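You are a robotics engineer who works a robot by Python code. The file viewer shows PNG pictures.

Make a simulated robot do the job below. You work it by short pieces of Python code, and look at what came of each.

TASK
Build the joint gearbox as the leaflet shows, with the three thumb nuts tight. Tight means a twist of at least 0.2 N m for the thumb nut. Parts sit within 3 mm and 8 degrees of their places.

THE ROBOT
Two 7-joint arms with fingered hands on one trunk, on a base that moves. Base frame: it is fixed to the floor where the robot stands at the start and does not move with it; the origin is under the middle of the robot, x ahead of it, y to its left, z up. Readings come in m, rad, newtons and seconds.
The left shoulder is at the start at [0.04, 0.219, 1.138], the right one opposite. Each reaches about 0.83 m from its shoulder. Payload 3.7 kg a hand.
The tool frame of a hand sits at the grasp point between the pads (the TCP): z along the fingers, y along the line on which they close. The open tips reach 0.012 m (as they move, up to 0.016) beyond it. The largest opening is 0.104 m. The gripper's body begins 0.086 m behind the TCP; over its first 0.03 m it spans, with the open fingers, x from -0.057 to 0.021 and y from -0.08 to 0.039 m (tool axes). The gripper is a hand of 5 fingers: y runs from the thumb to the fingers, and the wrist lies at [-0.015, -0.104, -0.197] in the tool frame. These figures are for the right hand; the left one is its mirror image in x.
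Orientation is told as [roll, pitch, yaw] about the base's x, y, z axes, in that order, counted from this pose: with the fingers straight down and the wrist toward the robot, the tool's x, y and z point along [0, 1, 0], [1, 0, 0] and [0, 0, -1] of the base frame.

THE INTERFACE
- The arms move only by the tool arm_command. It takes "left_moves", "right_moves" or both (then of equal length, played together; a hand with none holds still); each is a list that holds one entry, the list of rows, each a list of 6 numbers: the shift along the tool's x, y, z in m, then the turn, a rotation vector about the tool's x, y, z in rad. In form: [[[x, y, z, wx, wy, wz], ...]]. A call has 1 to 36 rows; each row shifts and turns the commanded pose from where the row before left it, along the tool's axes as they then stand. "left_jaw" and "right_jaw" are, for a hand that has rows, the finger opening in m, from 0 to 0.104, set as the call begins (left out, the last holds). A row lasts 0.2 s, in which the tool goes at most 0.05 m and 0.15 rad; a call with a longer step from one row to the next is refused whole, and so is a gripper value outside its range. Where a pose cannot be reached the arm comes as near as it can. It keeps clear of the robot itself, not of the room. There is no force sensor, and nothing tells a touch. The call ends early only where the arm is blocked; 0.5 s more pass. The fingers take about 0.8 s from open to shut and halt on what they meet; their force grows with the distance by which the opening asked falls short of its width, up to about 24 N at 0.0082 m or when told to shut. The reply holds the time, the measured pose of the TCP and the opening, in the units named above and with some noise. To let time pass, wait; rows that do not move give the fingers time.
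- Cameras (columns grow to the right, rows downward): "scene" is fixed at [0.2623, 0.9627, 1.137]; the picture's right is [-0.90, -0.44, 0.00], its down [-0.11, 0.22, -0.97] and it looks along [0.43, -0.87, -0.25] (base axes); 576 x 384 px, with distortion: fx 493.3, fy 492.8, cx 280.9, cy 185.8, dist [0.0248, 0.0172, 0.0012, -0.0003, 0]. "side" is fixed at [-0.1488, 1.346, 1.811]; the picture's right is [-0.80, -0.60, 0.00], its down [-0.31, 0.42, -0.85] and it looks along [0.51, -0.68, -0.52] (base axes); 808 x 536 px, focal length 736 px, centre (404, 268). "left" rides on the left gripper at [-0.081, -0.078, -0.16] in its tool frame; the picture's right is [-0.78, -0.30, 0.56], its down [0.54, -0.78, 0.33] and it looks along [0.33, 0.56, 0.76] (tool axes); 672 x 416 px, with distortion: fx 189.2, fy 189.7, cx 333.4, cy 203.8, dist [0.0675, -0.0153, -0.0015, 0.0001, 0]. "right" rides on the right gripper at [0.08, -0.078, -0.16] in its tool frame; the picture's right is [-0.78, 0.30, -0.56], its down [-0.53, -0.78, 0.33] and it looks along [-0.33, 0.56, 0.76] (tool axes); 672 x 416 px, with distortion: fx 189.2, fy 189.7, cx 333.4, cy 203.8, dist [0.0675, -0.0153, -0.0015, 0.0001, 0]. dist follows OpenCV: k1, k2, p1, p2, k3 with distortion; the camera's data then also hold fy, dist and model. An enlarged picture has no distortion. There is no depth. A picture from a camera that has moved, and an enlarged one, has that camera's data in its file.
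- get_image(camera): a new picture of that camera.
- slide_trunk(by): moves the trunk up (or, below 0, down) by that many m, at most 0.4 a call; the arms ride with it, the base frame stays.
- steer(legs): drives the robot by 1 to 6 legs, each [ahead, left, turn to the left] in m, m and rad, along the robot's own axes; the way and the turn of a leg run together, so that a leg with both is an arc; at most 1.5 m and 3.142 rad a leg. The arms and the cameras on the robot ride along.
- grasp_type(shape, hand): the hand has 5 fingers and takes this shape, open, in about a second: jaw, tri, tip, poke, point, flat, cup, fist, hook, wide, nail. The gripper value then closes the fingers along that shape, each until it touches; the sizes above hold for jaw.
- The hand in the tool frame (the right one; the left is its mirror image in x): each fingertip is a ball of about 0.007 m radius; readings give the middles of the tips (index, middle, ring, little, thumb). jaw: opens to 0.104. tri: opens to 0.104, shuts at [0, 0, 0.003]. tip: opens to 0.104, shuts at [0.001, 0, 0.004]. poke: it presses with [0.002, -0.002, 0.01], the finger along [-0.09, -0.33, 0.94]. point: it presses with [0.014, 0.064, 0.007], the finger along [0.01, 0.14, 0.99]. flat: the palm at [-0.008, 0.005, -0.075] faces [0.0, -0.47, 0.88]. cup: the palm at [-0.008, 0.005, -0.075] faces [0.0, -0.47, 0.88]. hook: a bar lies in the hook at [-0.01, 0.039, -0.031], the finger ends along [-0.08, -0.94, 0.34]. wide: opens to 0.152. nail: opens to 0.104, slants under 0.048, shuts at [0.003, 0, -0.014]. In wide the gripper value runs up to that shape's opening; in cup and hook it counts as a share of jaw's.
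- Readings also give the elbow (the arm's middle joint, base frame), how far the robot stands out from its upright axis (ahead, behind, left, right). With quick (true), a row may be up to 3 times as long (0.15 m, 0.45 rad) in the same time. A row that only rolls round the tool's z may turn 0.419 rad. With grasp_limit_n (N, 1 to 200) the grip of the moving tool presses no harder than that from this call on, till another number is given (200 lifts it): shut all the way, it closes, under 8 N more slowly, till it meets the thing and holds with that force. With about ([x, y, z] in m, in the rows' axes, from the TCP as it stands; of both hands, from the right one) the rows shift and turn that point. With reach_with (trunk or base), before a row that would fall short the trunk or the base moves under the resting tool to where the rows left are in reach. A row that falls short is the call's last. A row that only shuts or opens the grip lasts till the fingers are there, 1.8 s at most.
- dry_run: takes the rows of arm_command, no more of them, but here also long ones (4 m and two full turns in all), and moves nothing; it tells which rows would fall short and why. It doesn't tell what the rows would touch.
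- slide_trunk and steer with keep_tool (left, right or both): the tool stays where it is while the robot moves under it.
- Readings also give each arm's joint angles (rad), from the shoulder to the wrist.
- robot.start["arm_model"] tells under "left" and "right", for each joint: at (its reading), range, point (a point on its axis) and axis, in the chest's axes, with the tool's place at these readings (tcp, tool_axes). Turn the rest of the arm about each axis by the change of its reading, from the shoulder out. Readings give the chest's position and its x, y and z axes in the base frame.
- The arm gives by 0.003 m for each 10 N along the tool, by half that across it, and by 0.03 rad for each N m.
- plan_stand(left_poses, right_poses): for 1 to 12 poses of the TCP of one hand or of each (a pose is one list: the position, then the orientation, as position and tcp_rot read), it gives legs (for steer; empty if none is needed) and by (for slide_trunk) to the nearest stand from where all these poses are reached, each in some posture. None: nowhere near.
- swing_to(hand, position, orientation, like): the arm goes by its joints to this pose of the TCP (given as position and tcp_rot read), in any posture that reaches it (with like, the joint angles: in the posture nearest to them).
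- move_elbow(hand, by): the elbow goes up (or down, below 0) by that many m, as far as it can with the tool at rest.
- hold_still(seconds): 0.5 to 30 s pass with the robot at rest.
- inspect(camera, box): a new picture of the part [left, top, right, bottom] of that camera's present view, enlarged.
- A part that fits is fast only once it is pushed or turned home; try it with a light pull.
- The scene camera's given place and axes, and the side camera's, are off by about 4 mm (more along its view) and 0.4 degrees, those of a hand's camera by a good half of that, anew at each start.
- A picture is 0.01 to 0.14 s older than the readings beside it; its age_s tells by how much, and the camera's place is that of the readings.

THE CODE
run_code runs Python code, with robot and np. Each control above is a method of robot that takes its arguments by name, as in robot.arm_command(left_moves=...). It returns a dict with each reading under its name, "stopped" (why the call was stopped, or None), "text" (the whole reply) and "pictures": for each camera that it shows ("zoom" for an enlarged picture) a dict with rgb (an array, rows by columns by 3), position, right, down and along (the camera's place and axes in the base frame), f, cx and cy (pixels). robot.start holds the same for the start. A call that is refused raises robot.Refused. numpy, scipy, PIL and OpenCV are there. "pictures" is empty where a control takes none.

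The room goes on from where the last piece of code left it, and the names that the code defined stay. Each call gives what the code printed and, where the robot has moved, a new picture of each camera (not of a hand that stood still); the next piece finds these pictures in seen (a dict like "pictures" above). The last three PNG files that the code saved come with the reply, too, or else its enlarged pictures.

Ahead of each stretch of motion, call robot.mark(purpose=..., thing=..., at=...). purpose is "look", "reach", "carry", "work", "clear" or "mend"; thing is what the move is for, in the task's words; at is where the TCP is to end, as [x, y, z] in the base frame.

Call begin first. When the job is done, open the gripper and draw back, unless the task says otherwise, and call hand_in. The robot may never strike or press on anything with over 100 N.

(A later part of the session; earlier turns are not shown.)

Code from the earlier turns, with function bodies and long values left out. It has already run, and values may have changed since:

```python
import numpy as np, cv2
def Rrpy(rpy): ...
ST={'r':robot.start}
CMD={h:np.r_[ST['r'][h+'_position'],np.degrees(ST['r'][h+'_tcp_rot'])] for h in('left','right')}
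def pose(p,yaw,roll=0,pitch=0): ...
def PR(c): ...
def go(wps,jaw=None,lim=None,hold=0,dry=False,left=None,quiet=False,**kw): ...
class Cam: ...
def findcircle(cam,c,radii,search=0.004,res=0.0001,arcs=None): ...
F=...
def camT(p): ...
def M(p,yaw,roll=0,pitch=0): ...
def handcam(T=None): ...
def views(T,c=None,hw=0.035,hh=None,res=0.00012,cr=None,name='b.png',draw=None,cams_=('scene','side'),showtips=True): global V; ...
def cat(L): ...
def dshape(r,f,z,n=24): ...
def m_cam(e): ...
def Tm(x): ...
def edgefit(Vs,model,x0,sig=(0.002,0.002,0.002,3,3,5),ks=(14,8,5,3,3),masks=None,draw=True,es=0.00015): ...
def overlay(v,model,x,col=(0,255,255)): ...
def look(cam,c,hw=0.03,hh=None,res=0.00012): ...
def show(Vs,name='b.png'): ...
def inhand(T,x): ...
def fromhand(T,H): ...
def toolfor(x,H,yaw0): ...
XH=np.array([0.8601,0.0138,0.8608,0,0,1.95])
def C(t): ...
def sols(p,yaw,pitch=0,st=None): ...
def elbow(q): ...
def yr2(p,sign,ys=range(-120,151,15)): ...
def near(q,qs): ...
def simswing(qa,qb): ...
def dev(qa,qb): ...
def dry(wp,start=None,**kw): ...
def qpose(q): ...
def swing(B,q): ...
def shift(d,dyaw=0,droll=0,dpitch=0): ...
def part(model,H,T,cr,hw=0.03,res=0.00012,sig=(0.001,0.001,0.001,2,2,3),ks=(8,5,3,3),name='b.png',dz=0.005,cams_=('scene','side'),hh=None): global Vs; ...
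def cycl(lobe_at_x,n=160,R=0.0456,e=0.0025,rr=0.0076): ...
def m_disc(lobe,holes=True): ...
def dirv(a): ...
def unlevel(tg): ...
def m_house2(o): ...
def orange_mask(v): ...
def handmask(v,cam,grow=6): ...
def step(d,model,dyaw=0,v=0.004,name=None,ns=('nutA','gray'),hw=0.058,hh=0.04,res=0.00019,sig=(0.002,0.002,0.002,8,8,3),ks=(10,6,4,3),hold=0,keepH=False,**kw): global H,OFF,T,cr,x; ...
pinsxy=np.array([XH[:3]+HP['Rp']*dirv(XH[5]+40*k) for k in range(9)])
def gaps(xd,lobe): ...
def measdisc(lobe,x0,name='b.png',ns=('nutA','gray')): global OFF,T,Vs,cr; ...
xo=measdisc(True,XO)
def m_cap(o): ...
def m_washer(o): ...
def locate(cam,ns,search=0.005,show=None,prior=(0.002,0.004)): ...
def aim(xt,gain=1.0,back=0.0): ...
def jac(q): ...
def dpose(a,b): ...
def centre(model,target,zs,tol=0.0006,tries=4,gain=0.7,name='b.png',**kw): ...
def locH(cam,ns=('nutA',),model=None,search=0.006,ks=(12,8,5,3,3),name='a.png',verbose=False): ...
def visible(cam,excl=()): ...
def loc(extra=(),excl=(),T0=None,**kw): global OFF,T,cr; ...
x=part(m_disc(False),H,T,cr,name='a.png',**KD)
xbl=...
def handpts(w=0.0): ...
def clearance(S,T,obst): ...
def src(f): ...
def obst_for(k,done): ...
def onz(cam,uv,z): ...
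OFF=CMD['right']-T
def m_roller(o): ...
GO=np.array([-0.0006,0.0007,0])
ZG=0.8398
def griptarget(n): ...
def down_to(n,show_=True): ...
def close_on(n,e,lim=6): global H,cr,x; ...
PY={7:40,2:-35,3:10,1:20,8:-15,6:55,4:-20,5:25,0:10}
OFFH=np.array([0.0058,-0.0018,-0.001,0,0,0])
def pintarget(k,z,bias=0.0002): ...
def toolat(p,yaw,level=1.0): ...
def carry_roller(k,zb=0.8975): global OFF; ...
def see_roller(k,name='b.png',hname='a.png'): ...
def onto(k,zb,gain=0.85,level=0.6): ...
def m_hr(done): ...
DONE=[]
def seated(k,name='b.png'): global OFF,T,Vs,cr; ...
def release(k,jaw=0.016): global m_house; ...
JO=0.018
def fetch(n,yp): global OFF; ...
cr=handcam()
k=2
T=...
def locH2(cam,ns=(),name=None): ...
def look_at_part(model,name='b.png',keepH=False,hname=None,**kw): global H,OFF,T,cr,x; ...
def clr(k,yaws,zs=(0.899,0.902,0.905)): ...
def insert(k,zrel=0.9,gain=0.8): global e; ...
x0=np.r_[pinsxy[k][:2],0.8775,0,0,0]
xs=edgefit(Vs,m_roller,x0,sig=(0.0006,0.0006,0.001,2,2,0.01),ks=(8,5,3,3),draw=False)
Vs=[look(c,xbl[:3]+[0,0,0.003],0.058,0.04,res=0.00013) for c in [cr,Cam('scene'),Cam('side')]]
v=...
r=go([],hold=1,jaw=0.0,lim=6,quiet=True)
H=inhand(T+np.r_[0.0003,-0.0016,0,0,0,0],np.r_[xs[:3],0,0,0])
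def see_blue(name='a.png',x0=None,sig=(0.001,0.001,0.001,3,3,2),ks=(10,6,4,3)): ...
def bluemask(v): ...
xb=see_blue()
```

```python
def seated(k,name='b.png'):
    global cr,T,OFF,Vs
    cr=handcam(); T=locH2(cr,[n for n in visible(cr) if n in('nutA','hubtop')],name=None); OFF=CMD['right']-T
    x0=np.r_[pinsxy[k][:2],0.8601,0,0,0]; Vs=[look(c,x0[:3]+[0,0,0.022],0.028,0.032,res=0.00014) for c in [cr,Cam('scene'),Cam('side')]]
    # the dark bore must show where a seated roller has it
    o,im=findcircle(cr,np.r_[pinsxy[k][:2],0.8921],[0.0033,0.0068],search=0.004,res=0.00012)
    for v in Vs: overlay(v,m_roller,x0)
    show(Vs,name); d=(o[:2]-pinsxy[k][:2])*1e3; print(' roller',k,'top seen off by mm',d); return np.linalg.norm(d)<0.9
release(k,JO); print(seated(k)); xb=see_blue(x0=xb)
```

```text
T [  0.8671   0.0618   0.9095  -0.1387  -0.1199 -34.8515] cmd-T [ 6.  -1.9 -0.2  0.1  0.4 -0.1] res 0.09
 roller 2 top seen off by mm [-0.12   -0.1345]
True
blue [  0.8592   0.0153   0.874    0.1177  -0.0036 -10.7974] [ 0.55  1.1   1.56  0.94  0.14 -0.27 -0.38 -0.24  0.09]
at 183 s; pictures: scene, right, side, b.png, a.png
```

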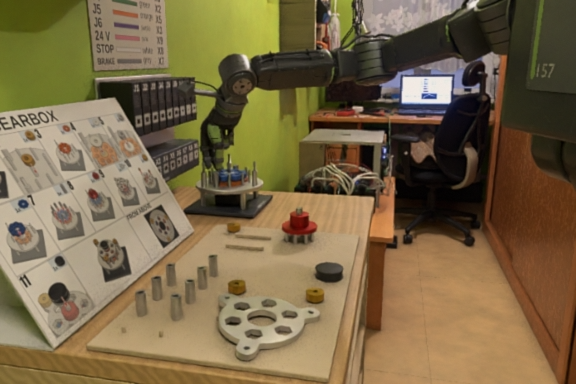

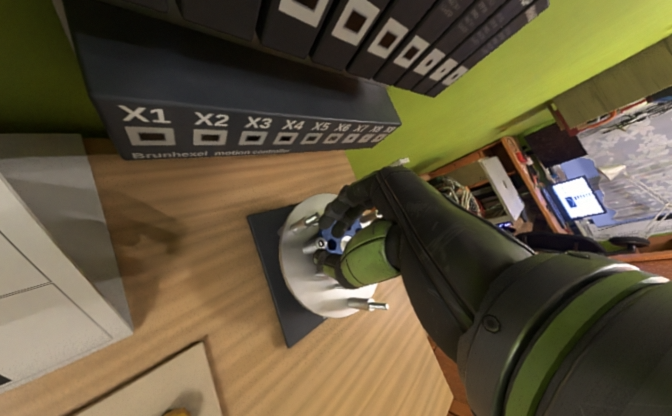

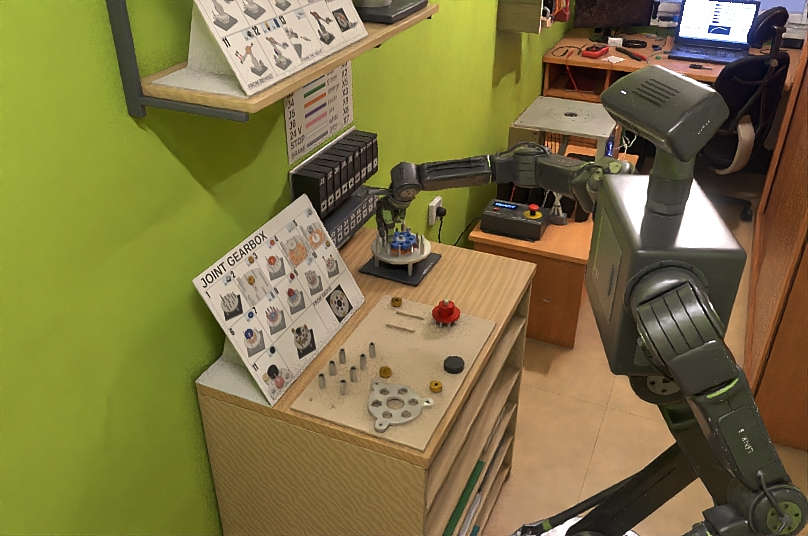

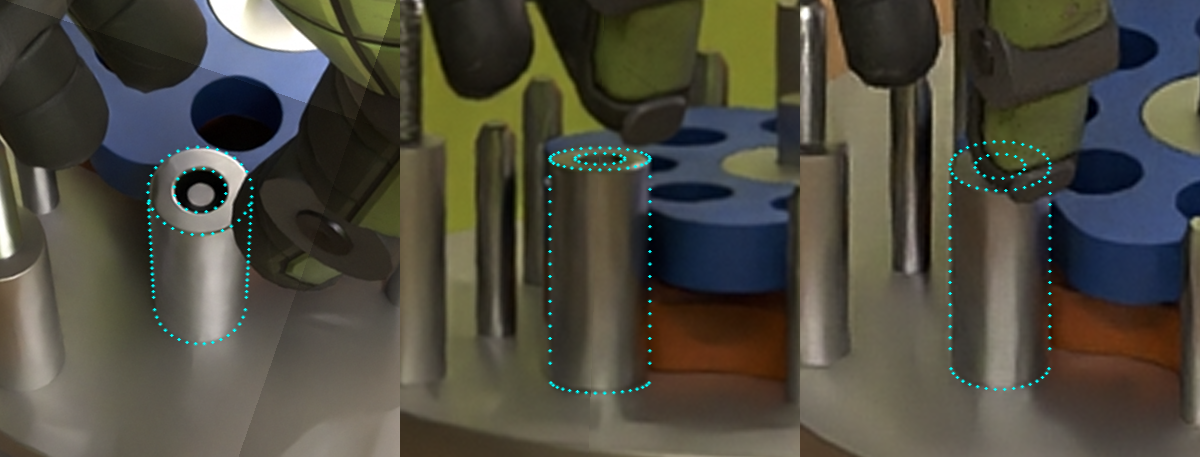

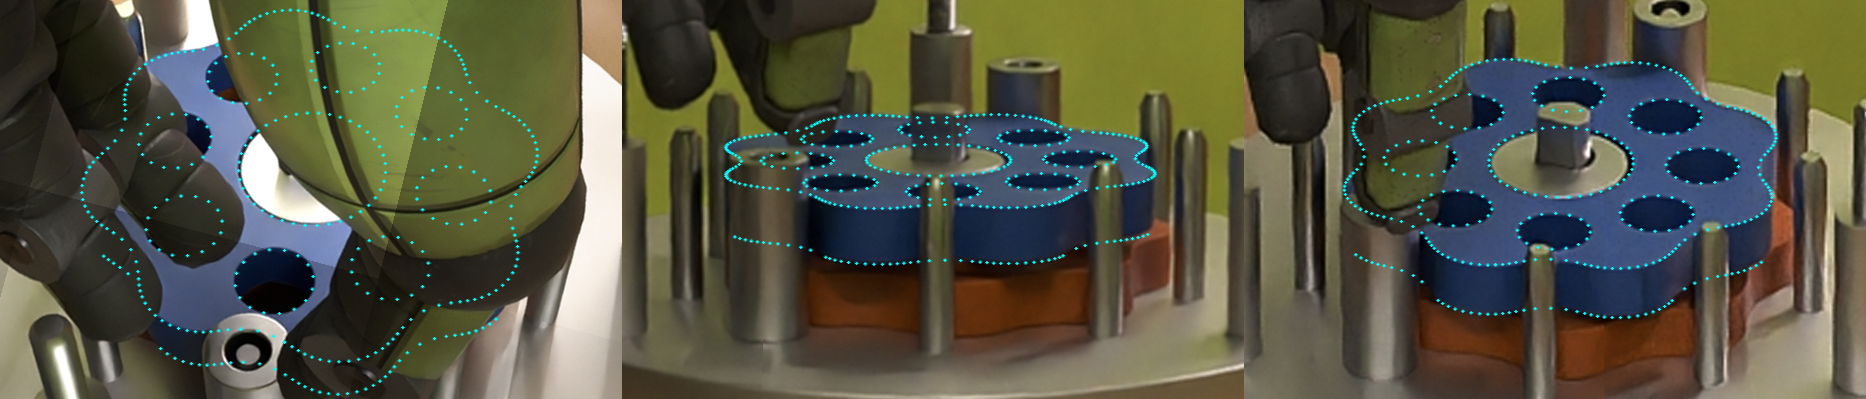

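```python
xbl=xb.copy()
OFFR=np.array([0.0043,-0.0007,0.0002,0,0,0]); OFFRH=np.array([0.0046,-0.0026,-0.0009]); RL=[]
def fetch(n,yp):
    global OFF
    c=np.array(F[n][0]); a=shift([0,0,0.966-T[2]]); OFF=OFFR.copy(); g=c-Rrpy(np.radians([0,0,yp]))@GO; g[2]=ZG
    hv=M([g[0],g[1],0.863],yp); b=hv+[0,0,0.05,0,0,0]; mid=(a+b)/2+[-0.015,0,0.025,0,0,0]
    robot.mark(purpose='reach',thing='roller',at=[float(v) for v in g])
    r=go([(a,0.03),mid,b,(hv,0.025)],v=0.047,blend=[0.02,0.1,0.035],jaw=JO,hold=1,quiet=True); assert not r['stopped']
    loc(extra=[n]); o1=OFF.copy(); err=np.linalg.norm((g-T[:3])[:2]); assert err<0.0055,err
    tg=pose(g,yp)+OFFR; tg[:3]+=0.3*(o1[:3]-OFFRH)
    go([tg],v=0.014,hold=1,quiet=True); loc(extra=[n]); RL.append((n,o1,OFF.copy()))
    p,R=PR(T); e=R.T@(griptarget(n)-p); print(' roller off in tool axes, mm',e*1e3)
    views(T,c-[0,0,0.008],hw=0.025,hh=0.028,res=0.00016,cr=cr,name='c.png')
    assert np.linalg.norm(e[:2])<0.0035 and abs(e[2])<0.0025,e
    if np.linalg.norm(e[:2])>0.0014 or abs(e[2])>0.0015: go([shift(R@e*0.6)],quiet=True)
    close_on(n,np.zeros(3)); w=ST['r']['right_gripper_width']; show(Vs,'c.png'); assert 0.002<w<0.0095,w
    tilt=np.degrees(np.arccos(-H[1][2,2])); print(' tilt in hand',round(tilt,1)); assert tilt<5
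n='R8'; k=1
fetch(n,45); clr(k,[10,15,20,25,30],zs=(0.902,0.905)); carry_roller(k); e=see_roller(k)
```

```text
{'R4': 0.24, 'cv1': 0.31, 'cv3': 0.1, 'R2': 0.1, 'R6': 0.02, 'R8': 0.13} 
 T [ 0.6877  0.5086  0.8643 -0.0725 -0.0432 45.0852] cmd-T [ 4.3227  0.1196 -1.107   0.0725  0.0432 -0.0852]
{'R4': 0.3, 'cv1': 0.1, 'R2': 0.08, 'R6': 0.15, 'R8': 0.2} 
 T [ 0.6877  0.5097  0.8404 -0.1453 -0.0278 45.039 ] cmd-T [ 4.2128 -0.1319 -0.4866  0.1453  0.0278 -0.039 ]
 roller off in tool axes, mm [-0.1711 -0.1788  0.6249]
 width 0.0038 [[0.0089, 0.0081, 0.0048], [-0.0078, 0.01, 0.0048], [-0.0008, -0.0102, 0.0024]]
{'R4': 0.24, 'cv1': 0.13, 'R2': 0.04, 'R6': 0.07} 
 T [ 0.6877  0.5098  0.841  -0.1712 -0.0309 45.0486] cmd-T [ 4.2286 -0.2994 -1.0719  0.1712  0.0309 -0.0486]
part [ 0.6881  0.5085  0.8101 -2.5637  1.3058  0.    ] moved in hand [-0.504  -0.9714  0.0982 -2.5637  1.3058  0.    ]
 H [-1.1396 -0.6463 30.9148] [ 0.0125  0.0483 -0.9988]
 tilt in hand 2.9
0.902 {10: 5.5, 15: 6.8, 20: 7.0, 25: 5.8, 30: 4.2}
0.905 {10: 7.3, 15: 8.4, 20: 8.6, 25: 7.2, 30: 5.8}
T [ 0.8935  0.0458  0.9305  0.5785 -2.7849 19.7103] cmd-T [ 5.4 -2.7 -3.1  0.1  0.   0.3] res 0.14
part [  0.8954   0.0463   0.8996   2.4413  -1.474  -25.294 ] moved in hand [ 0.8383  1.0214  0.0138  2.5269 -1.3634 -0.    ]
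 to go mm [-1.2743 -1.8654] bottom z 0.8996 H [-0.4612  0.4868 30.963 ]
at 193 s; pictures: scene, right, side, c.png, a.png, b.png
```

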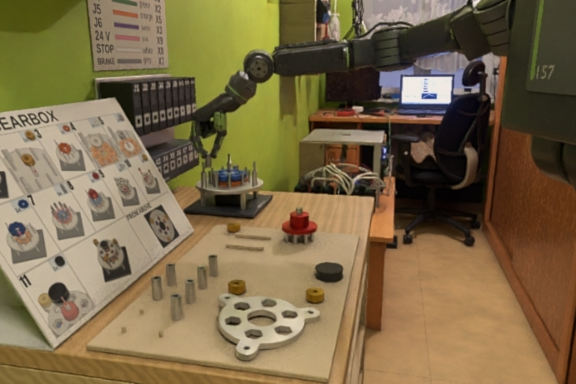

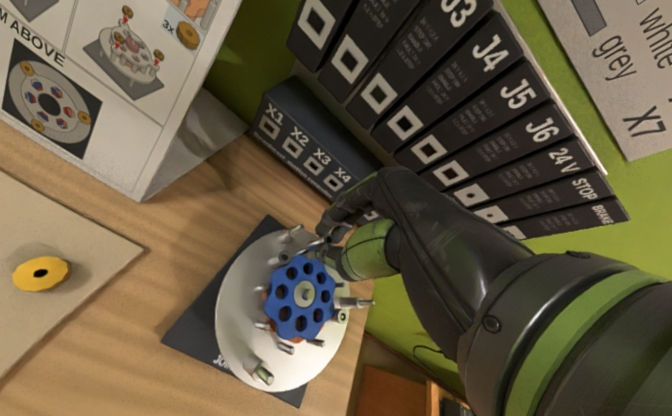

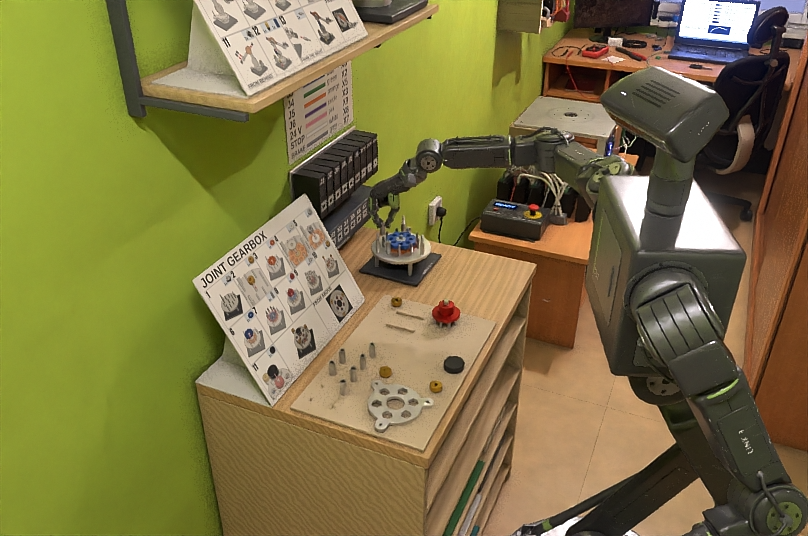

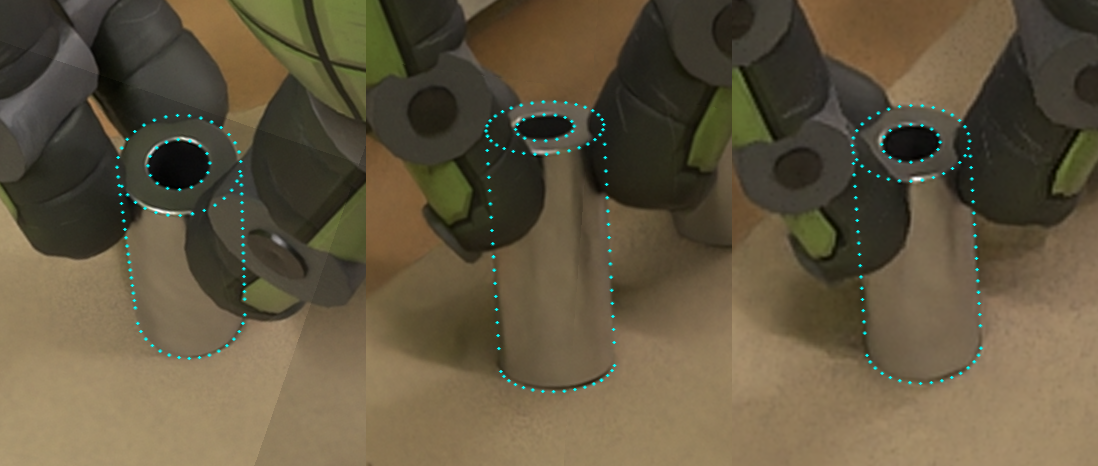

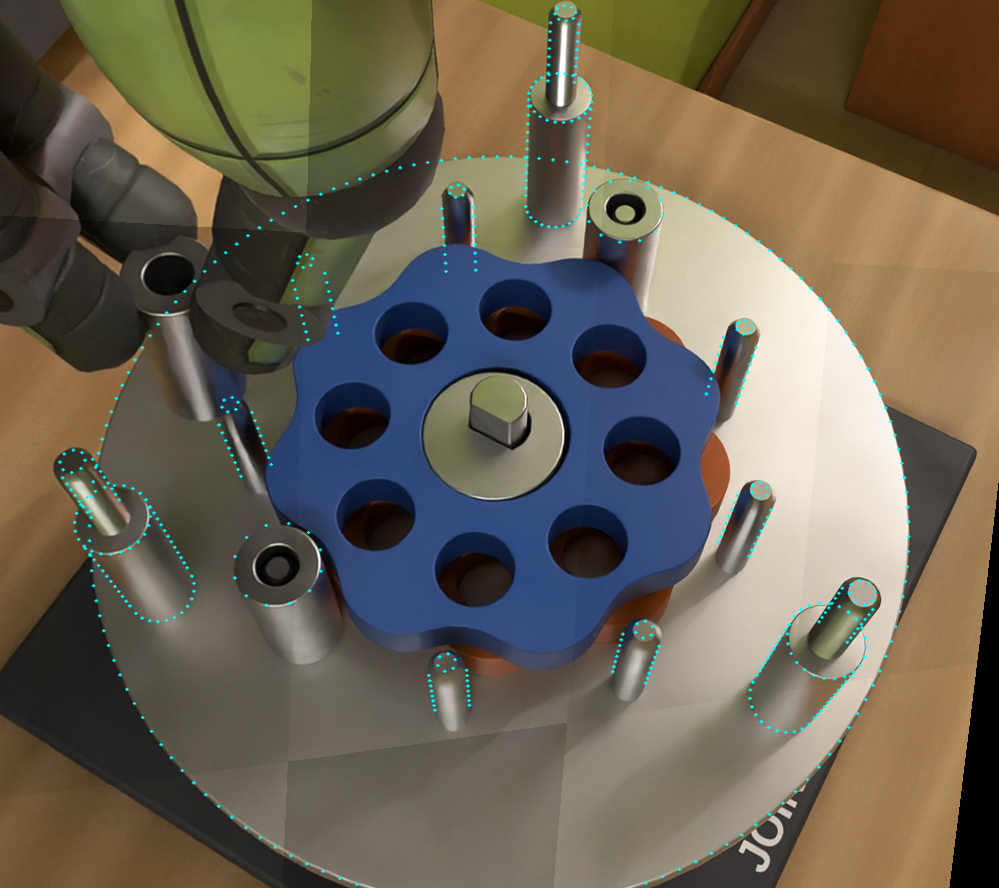

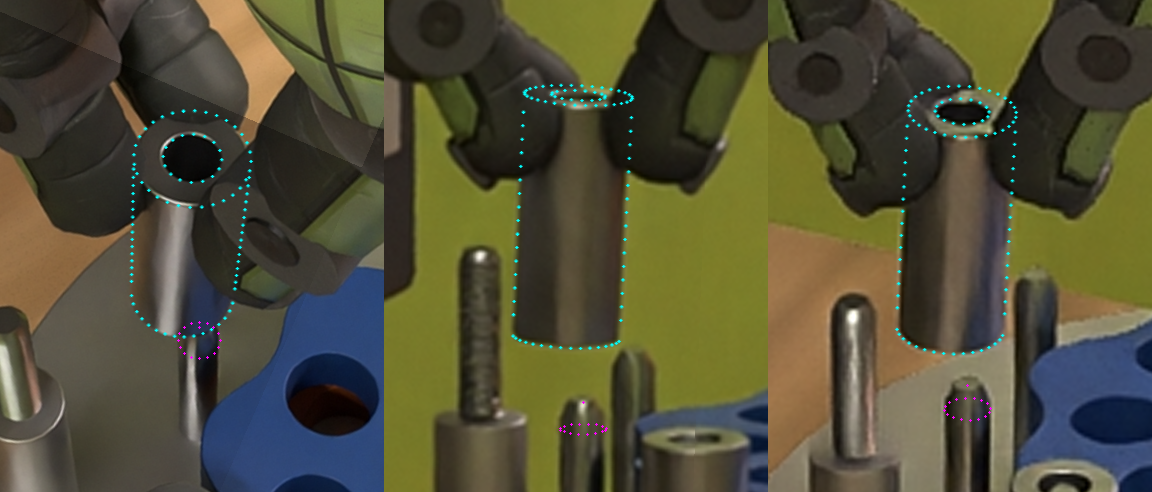

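```python
def insert(k,zrel=0.902,gain=0.8,bias=0.0002,tol=0.0015):
    global e,H
    e=pintarget(k,0,bias)[:2]-x[:2]
    t2=T.copy(); t2[3:5]=T[3:5]*0.1 if np.abs(T[3:5]).max()>0.6 else T[3:5]
    p,R=PR(t2); t2[:3]=np.r_[x[:2]+e*gain,0.8885]-R@H[0]
    a=CMD['right']+(t2-T); b=a.copy(); b[2]+=0.0055
    go([b,a],v=0.006,blend=0.003,hold=1,quiet=True); h0=H[0].copy(); see_roller(k,hname=None); e=pintarget(k,0,bias)[:2]-x[:2]
    ok=np.linalg.norm(pintarget(k,0,0)[:2]-x[:2])<tol and x[2]<0.8902 and abs(H[0][2]-h0[2])<0.0012
    show(Vs,'c.png')
    if not ok: print('NOT ON'); return False
    if zrel is None: return True
    go([shift([e[0]*0.5,e[1]*0.5,zrel-T[2]])],v=0.008,quiet=True)
    release(k,JO); return seated(k)
print(insert(1,0.903)); xb=see_blue()
```

```text
T [ 0.8943  0.0438  0.9167  0.1338 -0.3073 19.6879] cmd-T [ 4.8 -1.6 -0.3  0.1  0.   0.3] res 0.06
part [  0.8945   0.044    0.8865   0.6011   0.1373 -25.3011] moved in hand [-0.5136  0.3291  0.7196  0.226   0.1734  0.    ]
 to go mm [-0.3338  0.3937] bottom z 0.8865 H [ 0.0234  0.1179 30.2426]
T [ 0.8941  0.0456  0.9018  0.187   0.0792 19.7895] cmd-T [ 4.8 -3.2  0.9  0.  -0.3  0.2] res 0.15
 roller 1 top seen off by mm [0.3281 0.8866]
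False
blue [  0.8594   0.0152   0.874    0.0895  -0.0327 -10.6057] [ 0.37  0.98  1.59  1.12  0.27 -0.24 -0.44 -0.39 -0.1 ]
at 197 s; pictures: scene, right, side, c.png, b.png, a.png
```

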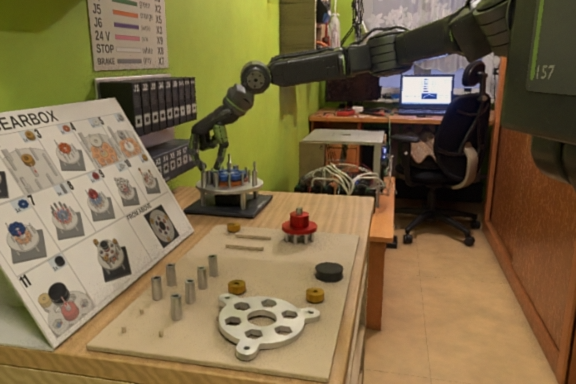

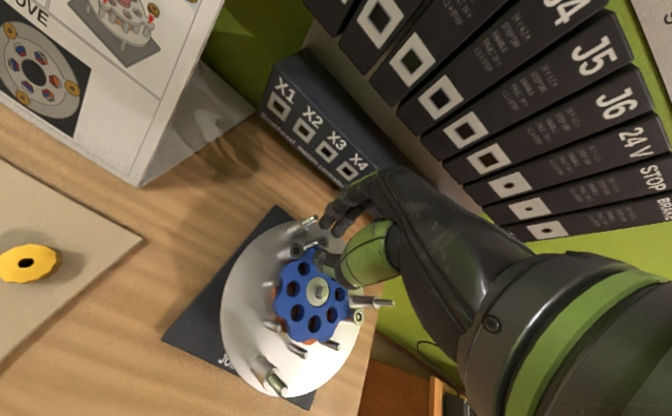

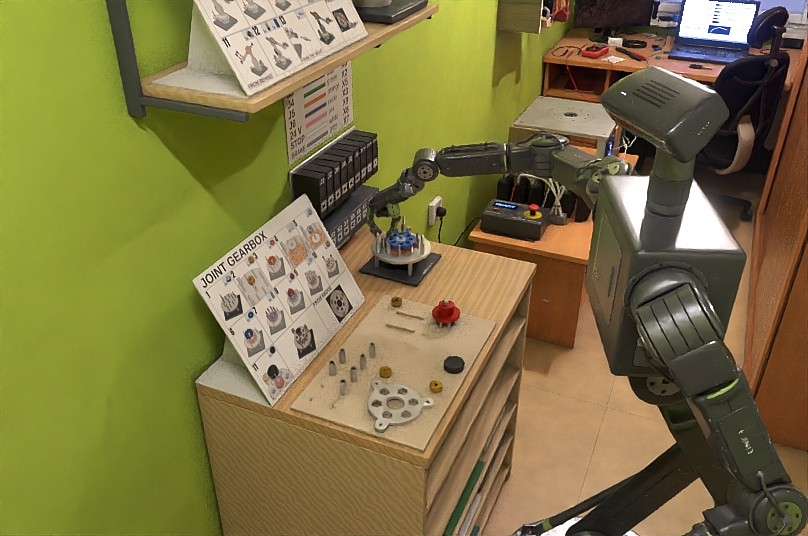

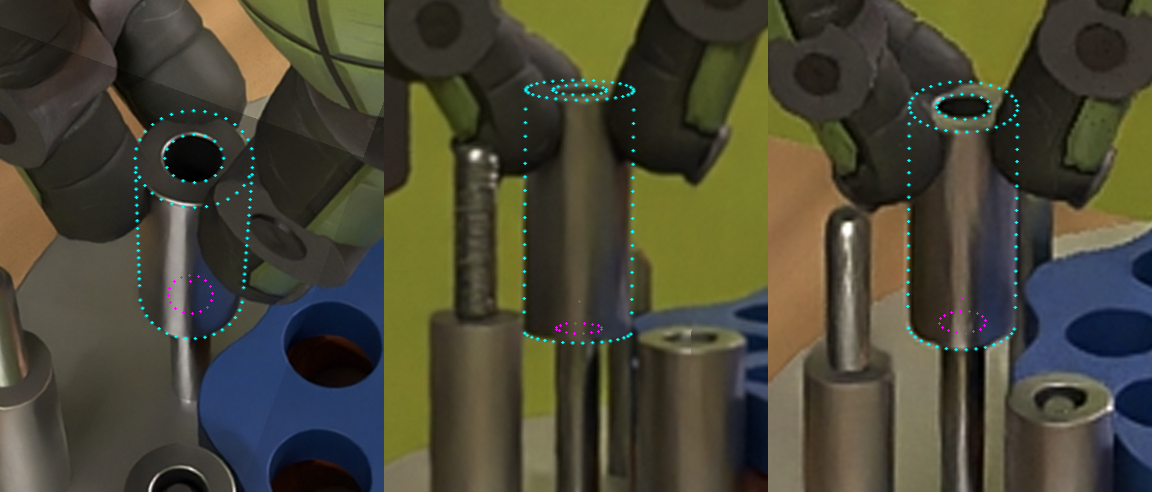

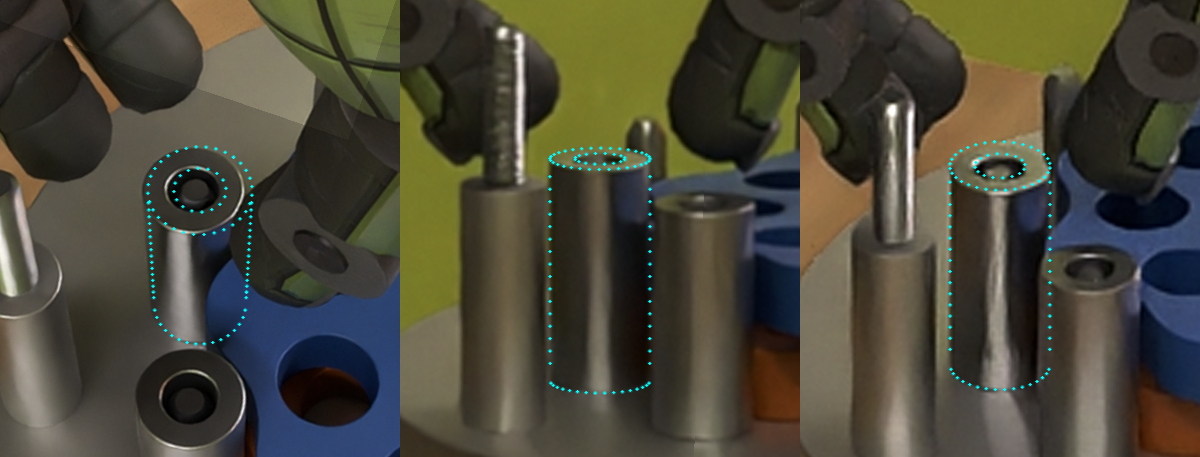

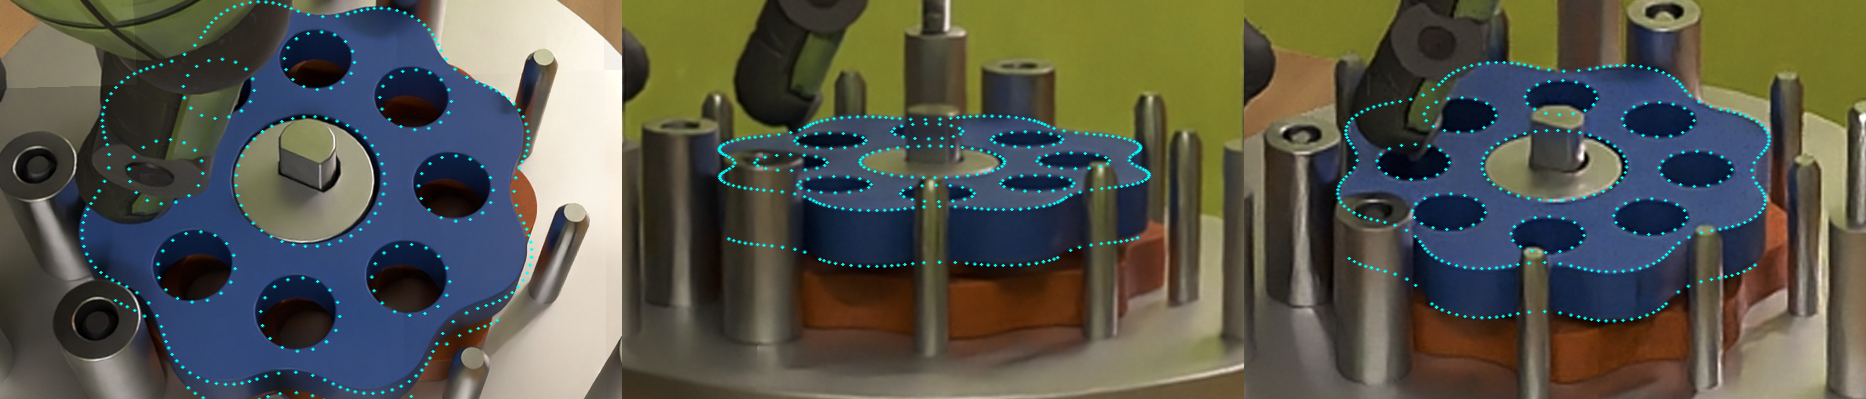

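```python
def carry_roller(k,zb=0.8965):
    global OFF,H
    # once lifted, the roller hangs along the fingers
    top=H[0]+H[1][:,2]*0.027; H=(top+[0,0,0.027],Rrpy(np.radians([0,0,T[5]])).T)
    p0=CMD['right'].copy(); OFF=OFFH.copy(); hv=C(toolat(pintarget(k,zb),PY[k],level=0))
    a=p0+[0,0,0.075,0,0,0]; b=hv+[0,0,0.04,0,0,0]; mid=(a+b)/2+[-0.015,0,0.03,0,0,0]
    robot.mark(purpose='carry',thing='roller',at=[float(v) for v in toolat(pintarget(k,0.874),PY[k],level=0)[:3]])
    r=go([(a,0.03),mid,b,(hv,0.02)],v=0.047,blend=[0.04,0.1,0.025],hold=2,quiet=True); assert not r['stopped']
OFFH=np.array([0.0057,-0.0015,-0.0016,0,0,0])
clr(3,[0,5,10,15,20,30,60],zs=(0.902,0.905,0.907))
n='R4'; k=3
fetch(n,55); carry_roller(k); e=see_roller(k)
```

```text
0.902 {0: 2.9, 5: 3.7, 10: 4.7, 15: 4.4, 20: 3.4, 30: 2.1, 60: 3.5}
0.905 {0: 5.1, 5: 5.8, 10: 6.6, 15: 6.3, 20: 5.5, 30: 4.5, 60: 5.6}
0.907 {0: 6.7, 5: 7.3, 10: 8.1, 15: 7.8, 20: 7.1, 30: 6.1, 60: 7.1}
{'cv1': 0.19, 'cv3': 0.1, 'nutB': 0.35, 'R2': 0.1, 'R1': 0.13, 'R4': 0.12} 
 T [ 0.638   0.4964  0.8615  0.0069  0.0037 54.943 ] cmd-T [ 5.3714  0.8393  1.6781 -0.0069 -0.0037  0.057 ]
{'cv3': 0.11, 'nutB': 0.16, 'R2': 0.1, 'R1': 0.05, 'R4': 0.24} 
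 T [ 0.6389  0.4986  0.8402  0.0031 -0.0521 55.0295] cmd-T [ 4.7334 -0.3327  0.6153 -0.0031  0.0521 -0.0295]
 roller off in tool axes, mm [-0.5467 -0.4294  0.3577]
 width 0.0057 [[0.0086, 0.0107, 0.0038], [-0.0072, 0.0098, 0.0052], [0.0004, -0.0116, 0.0035]]
{'cv3': 0.04, 'nutB': 0.15, 'R2': 0.1, 'R1': 0.09} 
 T [ 0.6392  0.4985  0.8407 -0.0476 -0.0711 54.9614] cmd-T [ 4.4656 -0.2462  0.0387  0.0476  0.0711  0.0386]
part [ 0.6389  0.4982  0.8103 -1.3924  1.4592 -0.    ] moved in hand [-1.0431  0.0539  0.3315 -1.3924  1.4592 -0.    ]
 H [ 0.0328 -0.4031 30.4028] [-0.0077  0.0358 -0.9993]
 tilt in hand 2.1
T [ 0.8349  0.0527  0.9266 -0.2255 -0.26    9.9368] cmd-T [ 6.1 -1.5 -1.3  0.2  0.3  0.1] res 0.12
part [  0.8353   0.0517   0.8965  -2.0995  -0.1472 -45.0253] moved in hand [-0.3293 -0.8843  0.3356 -2.183   0.1867  0.    ]
 to go mm [0.5705 1.0067] bottom z 0.8965 H [-0.9912  0.0868 30.0863]
at 208 s; pictures: scene, right, side, c.png, a.png, b.png
```

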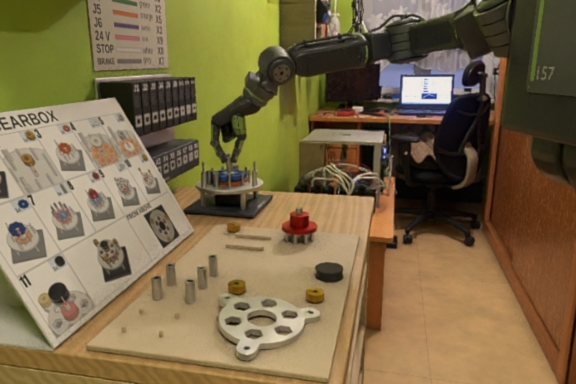

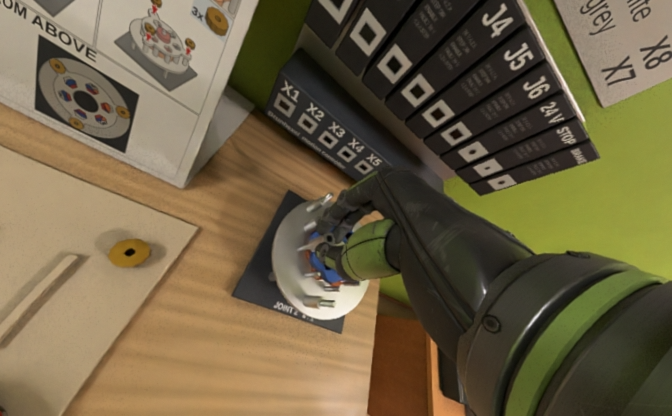

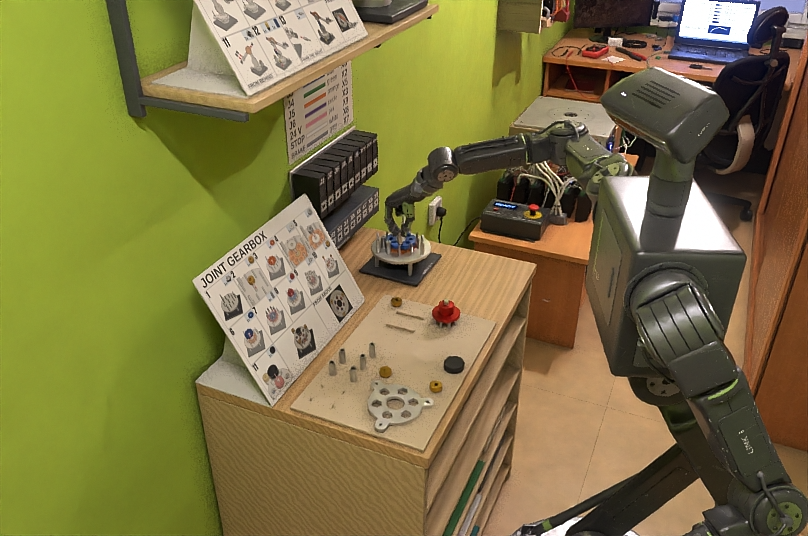

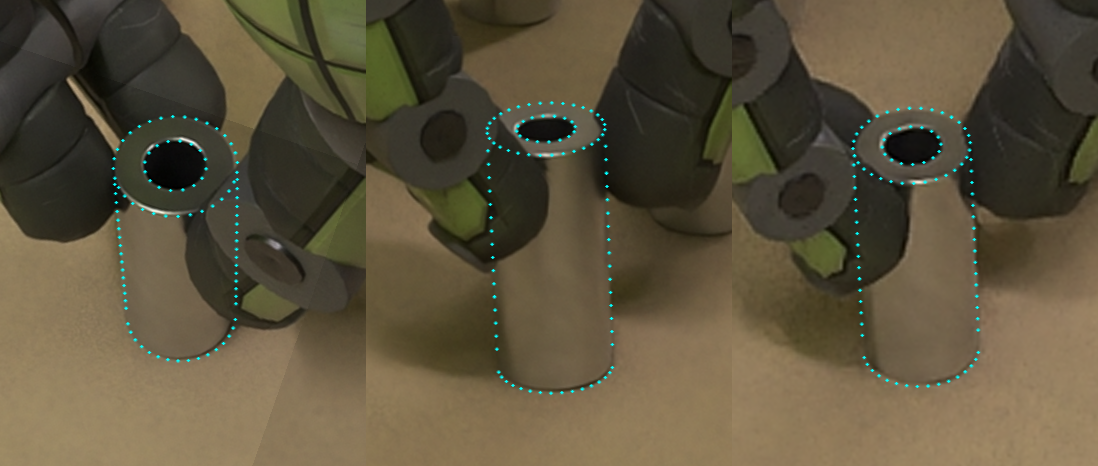

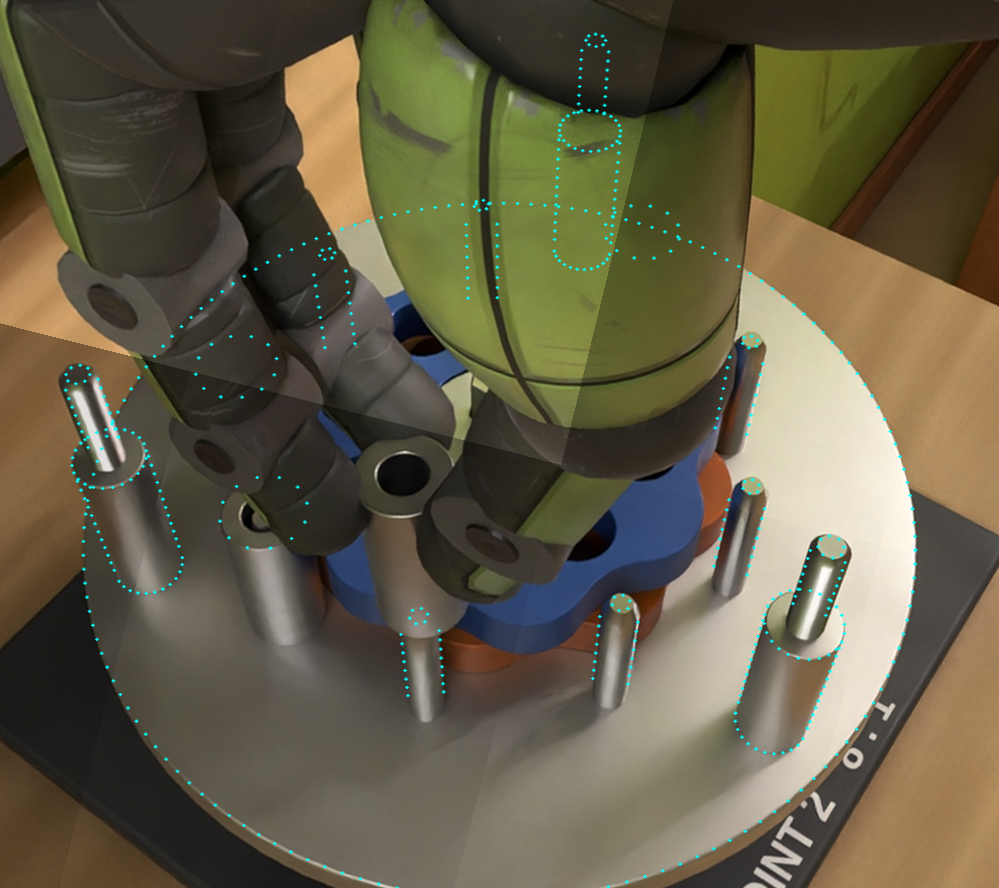

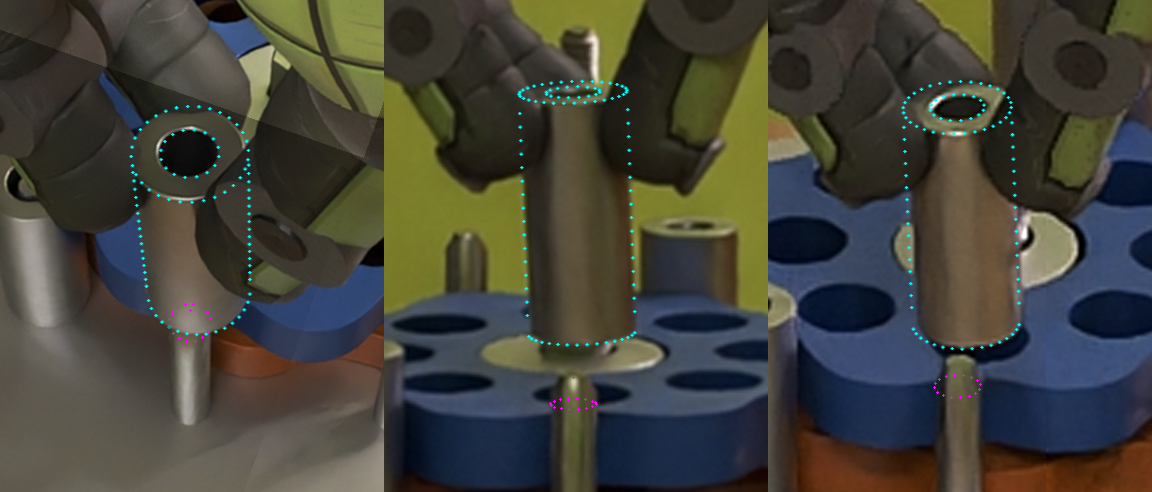

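```python
print(insert(3,0.905,gain=0.6)); xb=see_blue()
```

```text
T [ 0.8361  0.054   0.9185 -0.2776 -0.252   9.9152] cmd-T [ 5.3 -2.2 -1.2  0.3  0.3  0.1] res 0.12
part [  0.8364   0.0528   0.8885  -2.5491  -0.3145 -45.0471] moved in hand [-0.0482 -0.0968  0.0867 -0.4131 -0.1293 -0.    ]
 to go mm [-0.553  -0.1632] bottom z 0.8885 H [-1.0787  0.023  29.9997]
T [ 0.836   0.0549  0.9043 -0.2104 -0.2092  9.8713] cmd-T [ 5.  -3.2 -0.5  0.2  0.2  0.1] res 0.12
 roller 3 top seen off by mm [-0.4887 -0.222 ]
True
blue [  0.8593   0.0152   0.874    0.1123   0.0431 -10.7839] [ 0.46  1.05  1.6   1.05  0.19 -0.28 -0.43 -0.33 -0.02]
at 212 s; pictures: scene, right, side, c.png, b.png, a.png
```

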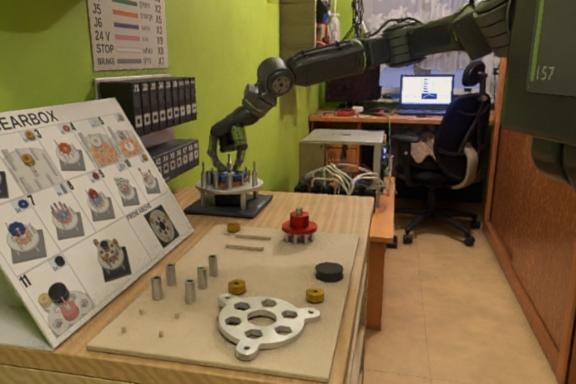

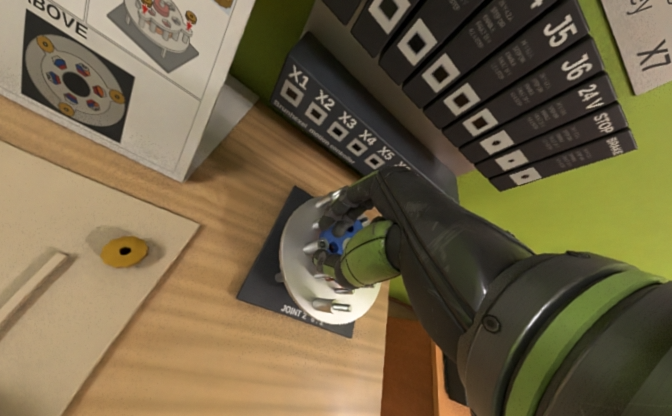

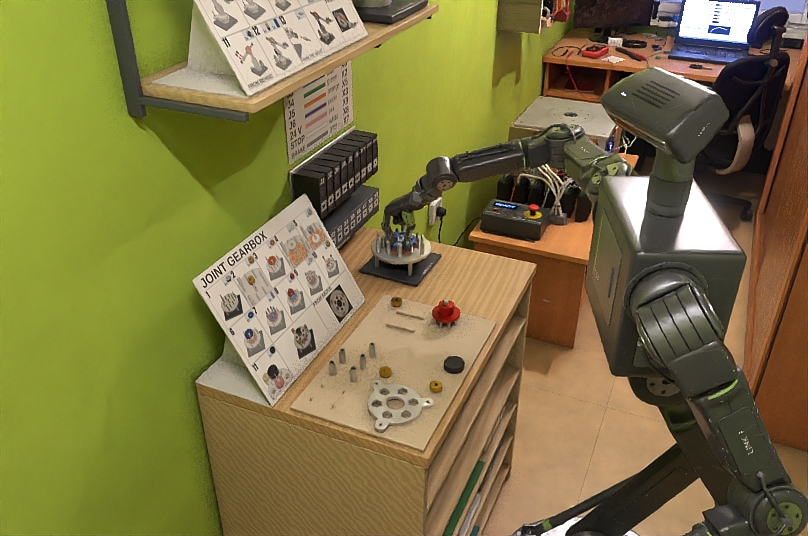

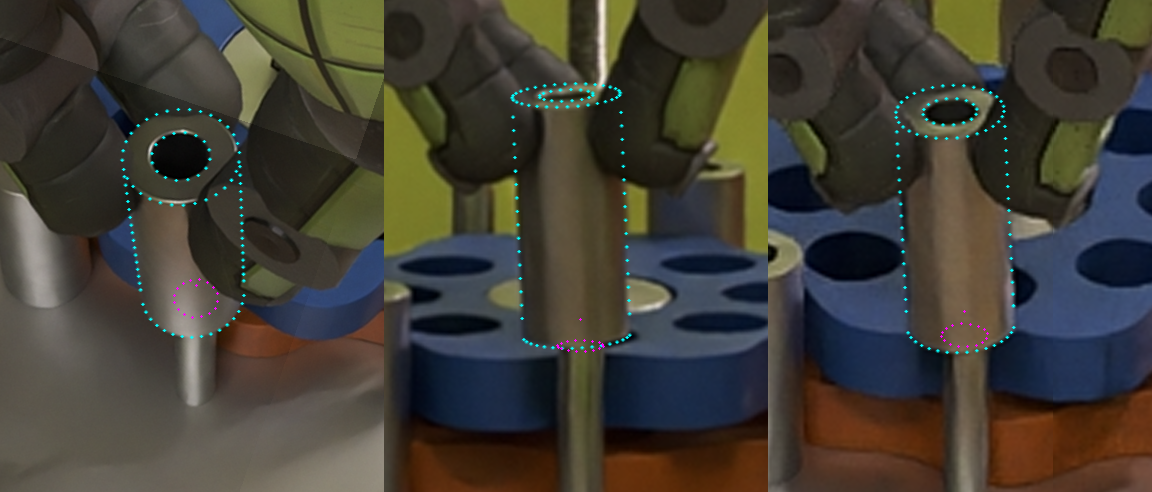

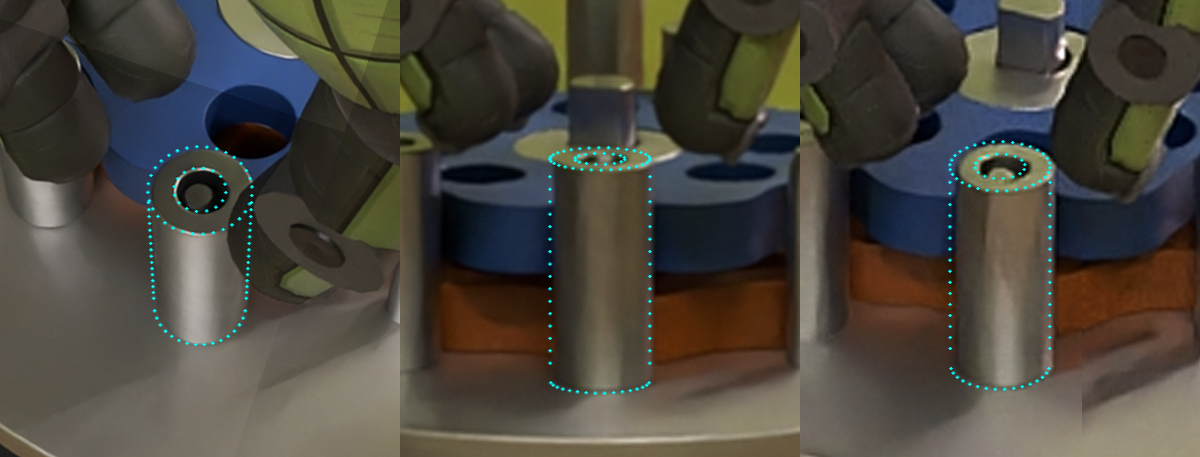

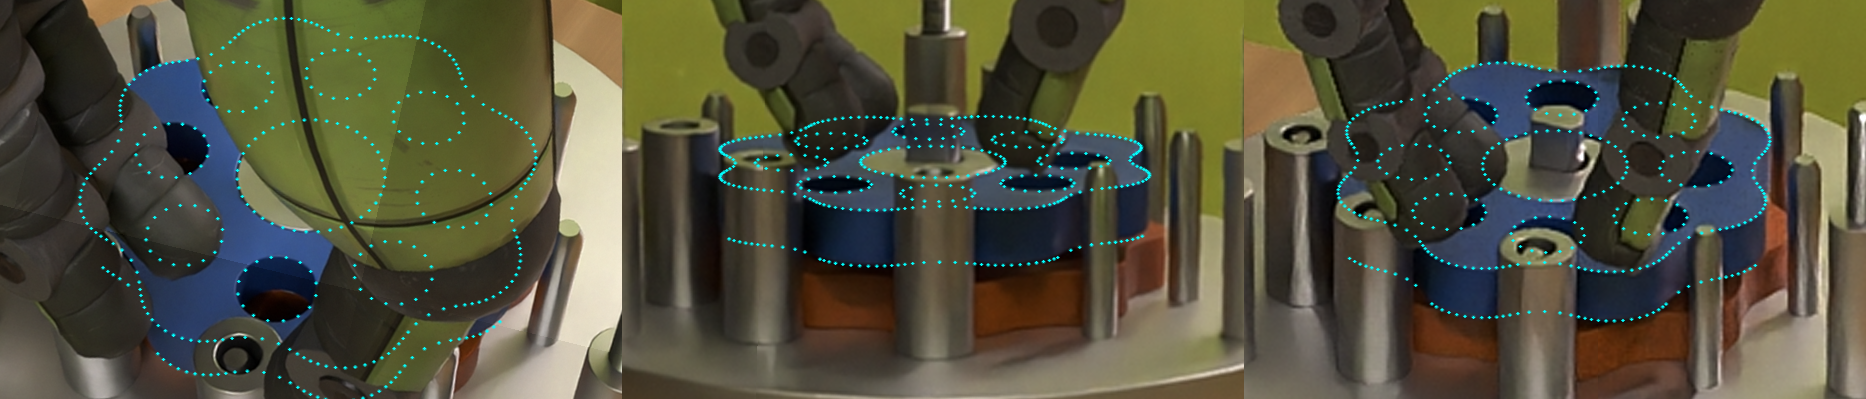

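```python
xbl=xb.copy()
def outline(xd,lobe):
    xy,_=cycl(lobe,n=1440); p,R=Tm(xd); return (np.c_[xy,np.zeros(len(xy))]@R.T+p)[:,:2]
W=outline(xbl,False)
for a in range(214,272,4):
    u=np.array([np.cos(np.radians(a)),np.sin(np.radians(a))])
    for Rr in np.arange(0.052,0.035,-0.0001):
        q=XH[:2]+Rr*u; d=np.linalg.norm(W-q,axis=1)
        if d.min()<0.007: break
    nn=W[d.argmin()]-q; cl=[np.linalg.norm(q-np.array(pinsxy[j][:2]))-0.007-(0.007 if j in DONE else 0.003) for j in(5,6,7)]
    rr=W[d.argmin()]-xbl[:2]; nn/=np.linalg.norm(nn)
    print(a,round(Rr,4),'normal',round(np.degrees(np.arctan2(nn[1],nn[0]))),'arm mm',round(1e3*(rr[0]*nn[1]-rr[1]*nn[0]),1),'clear',np.round(np.array(cl)*1e3,1))
for dx,dy in [(0,0.001),(0.0005,0.0008),(0.0007,0.0007),(0.001,0.0005)]:
    print(dx,dy,np.round(gaps(xbl+[dx,dy,0,0,0,0],False),2))
print([np.round(gaps(xo,l),2) for l in(True,False)])
```

```text
214 0.0426 normal 17 arm mm 13.7 clear [-0.3 11.5 35.4]
218 0.0439 normal 13 arm mm 19.9 clear [ 2.6  8.6 33.4]
222 0.0452 normal 23 arm mm 16.2 clear [ 5.8  5.7 31.4]
226 0.0461 normal 33 arm mm 11.9 clear [ 9.1  2.7 29. ]
230 0.0466 normal 44 arm mm 6.7 clear [12.4 -0.4 26.4]
234 0.0468 normal 55 arm mm 0.8 clear [15.5 -3.5 23.6]
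238 0.0466 normal 64 arm mm -3.8 clear [18.5 -6.7 20.5]
242 0.046 normal 75 arm mm -8.9 clear [21.4 -9.6 17.3]
246 0.045 normal 87 arm mm -14.9 clear [24.  -6.7 14. ]
250 0.0437 normal 97 arm mm -19.0 clear [26.4 -3.5 10.6]
254 0.0421 normal 101 arm mm -18.9 clear [28.6 -0.2  7.5]
258 0.0412 normal 75 arm mm 3.0 clear [31.   2.9  4.5]
262 0.0421 normal 56 arm mm 19.8 clear [34.   5.7  1.6]
266 0.0435 normal 63 arm mm 18.4 clear [37.3  8.7 -1.5]
270 0.0447 normal 74 arm mm 13.7 clear [40.5 11.9 -4.6]
0 0.001 [0.8  0.82 0.71 0.44 0.38 0.44 0.54 0.64 0.73]
0.0005 0.0008 [0.26 0.38 0.65 0.95 0.83 0.64 0.47 0.34 0.26]
0.0007 0.0007 [0.04 0.2  0.64 1.16 1.01 0.71 0.43 0.2  0.06]
0.001 0.0005 [-0.31 -0.04  0.65  1.52  1.27  0.79  0.32 -0.06 -0.29]
[array([1.17, 1.07, 0.88, 0.62, 0.35, 0.11, 0.04, 0.46, 1.07]), array([-0.96,  2.01,  4.96,  3.67,  0.37, -2.46, -4.23, -4.52, -3.31])]
at 212 s; pictures: none, as the robot has not moved
```

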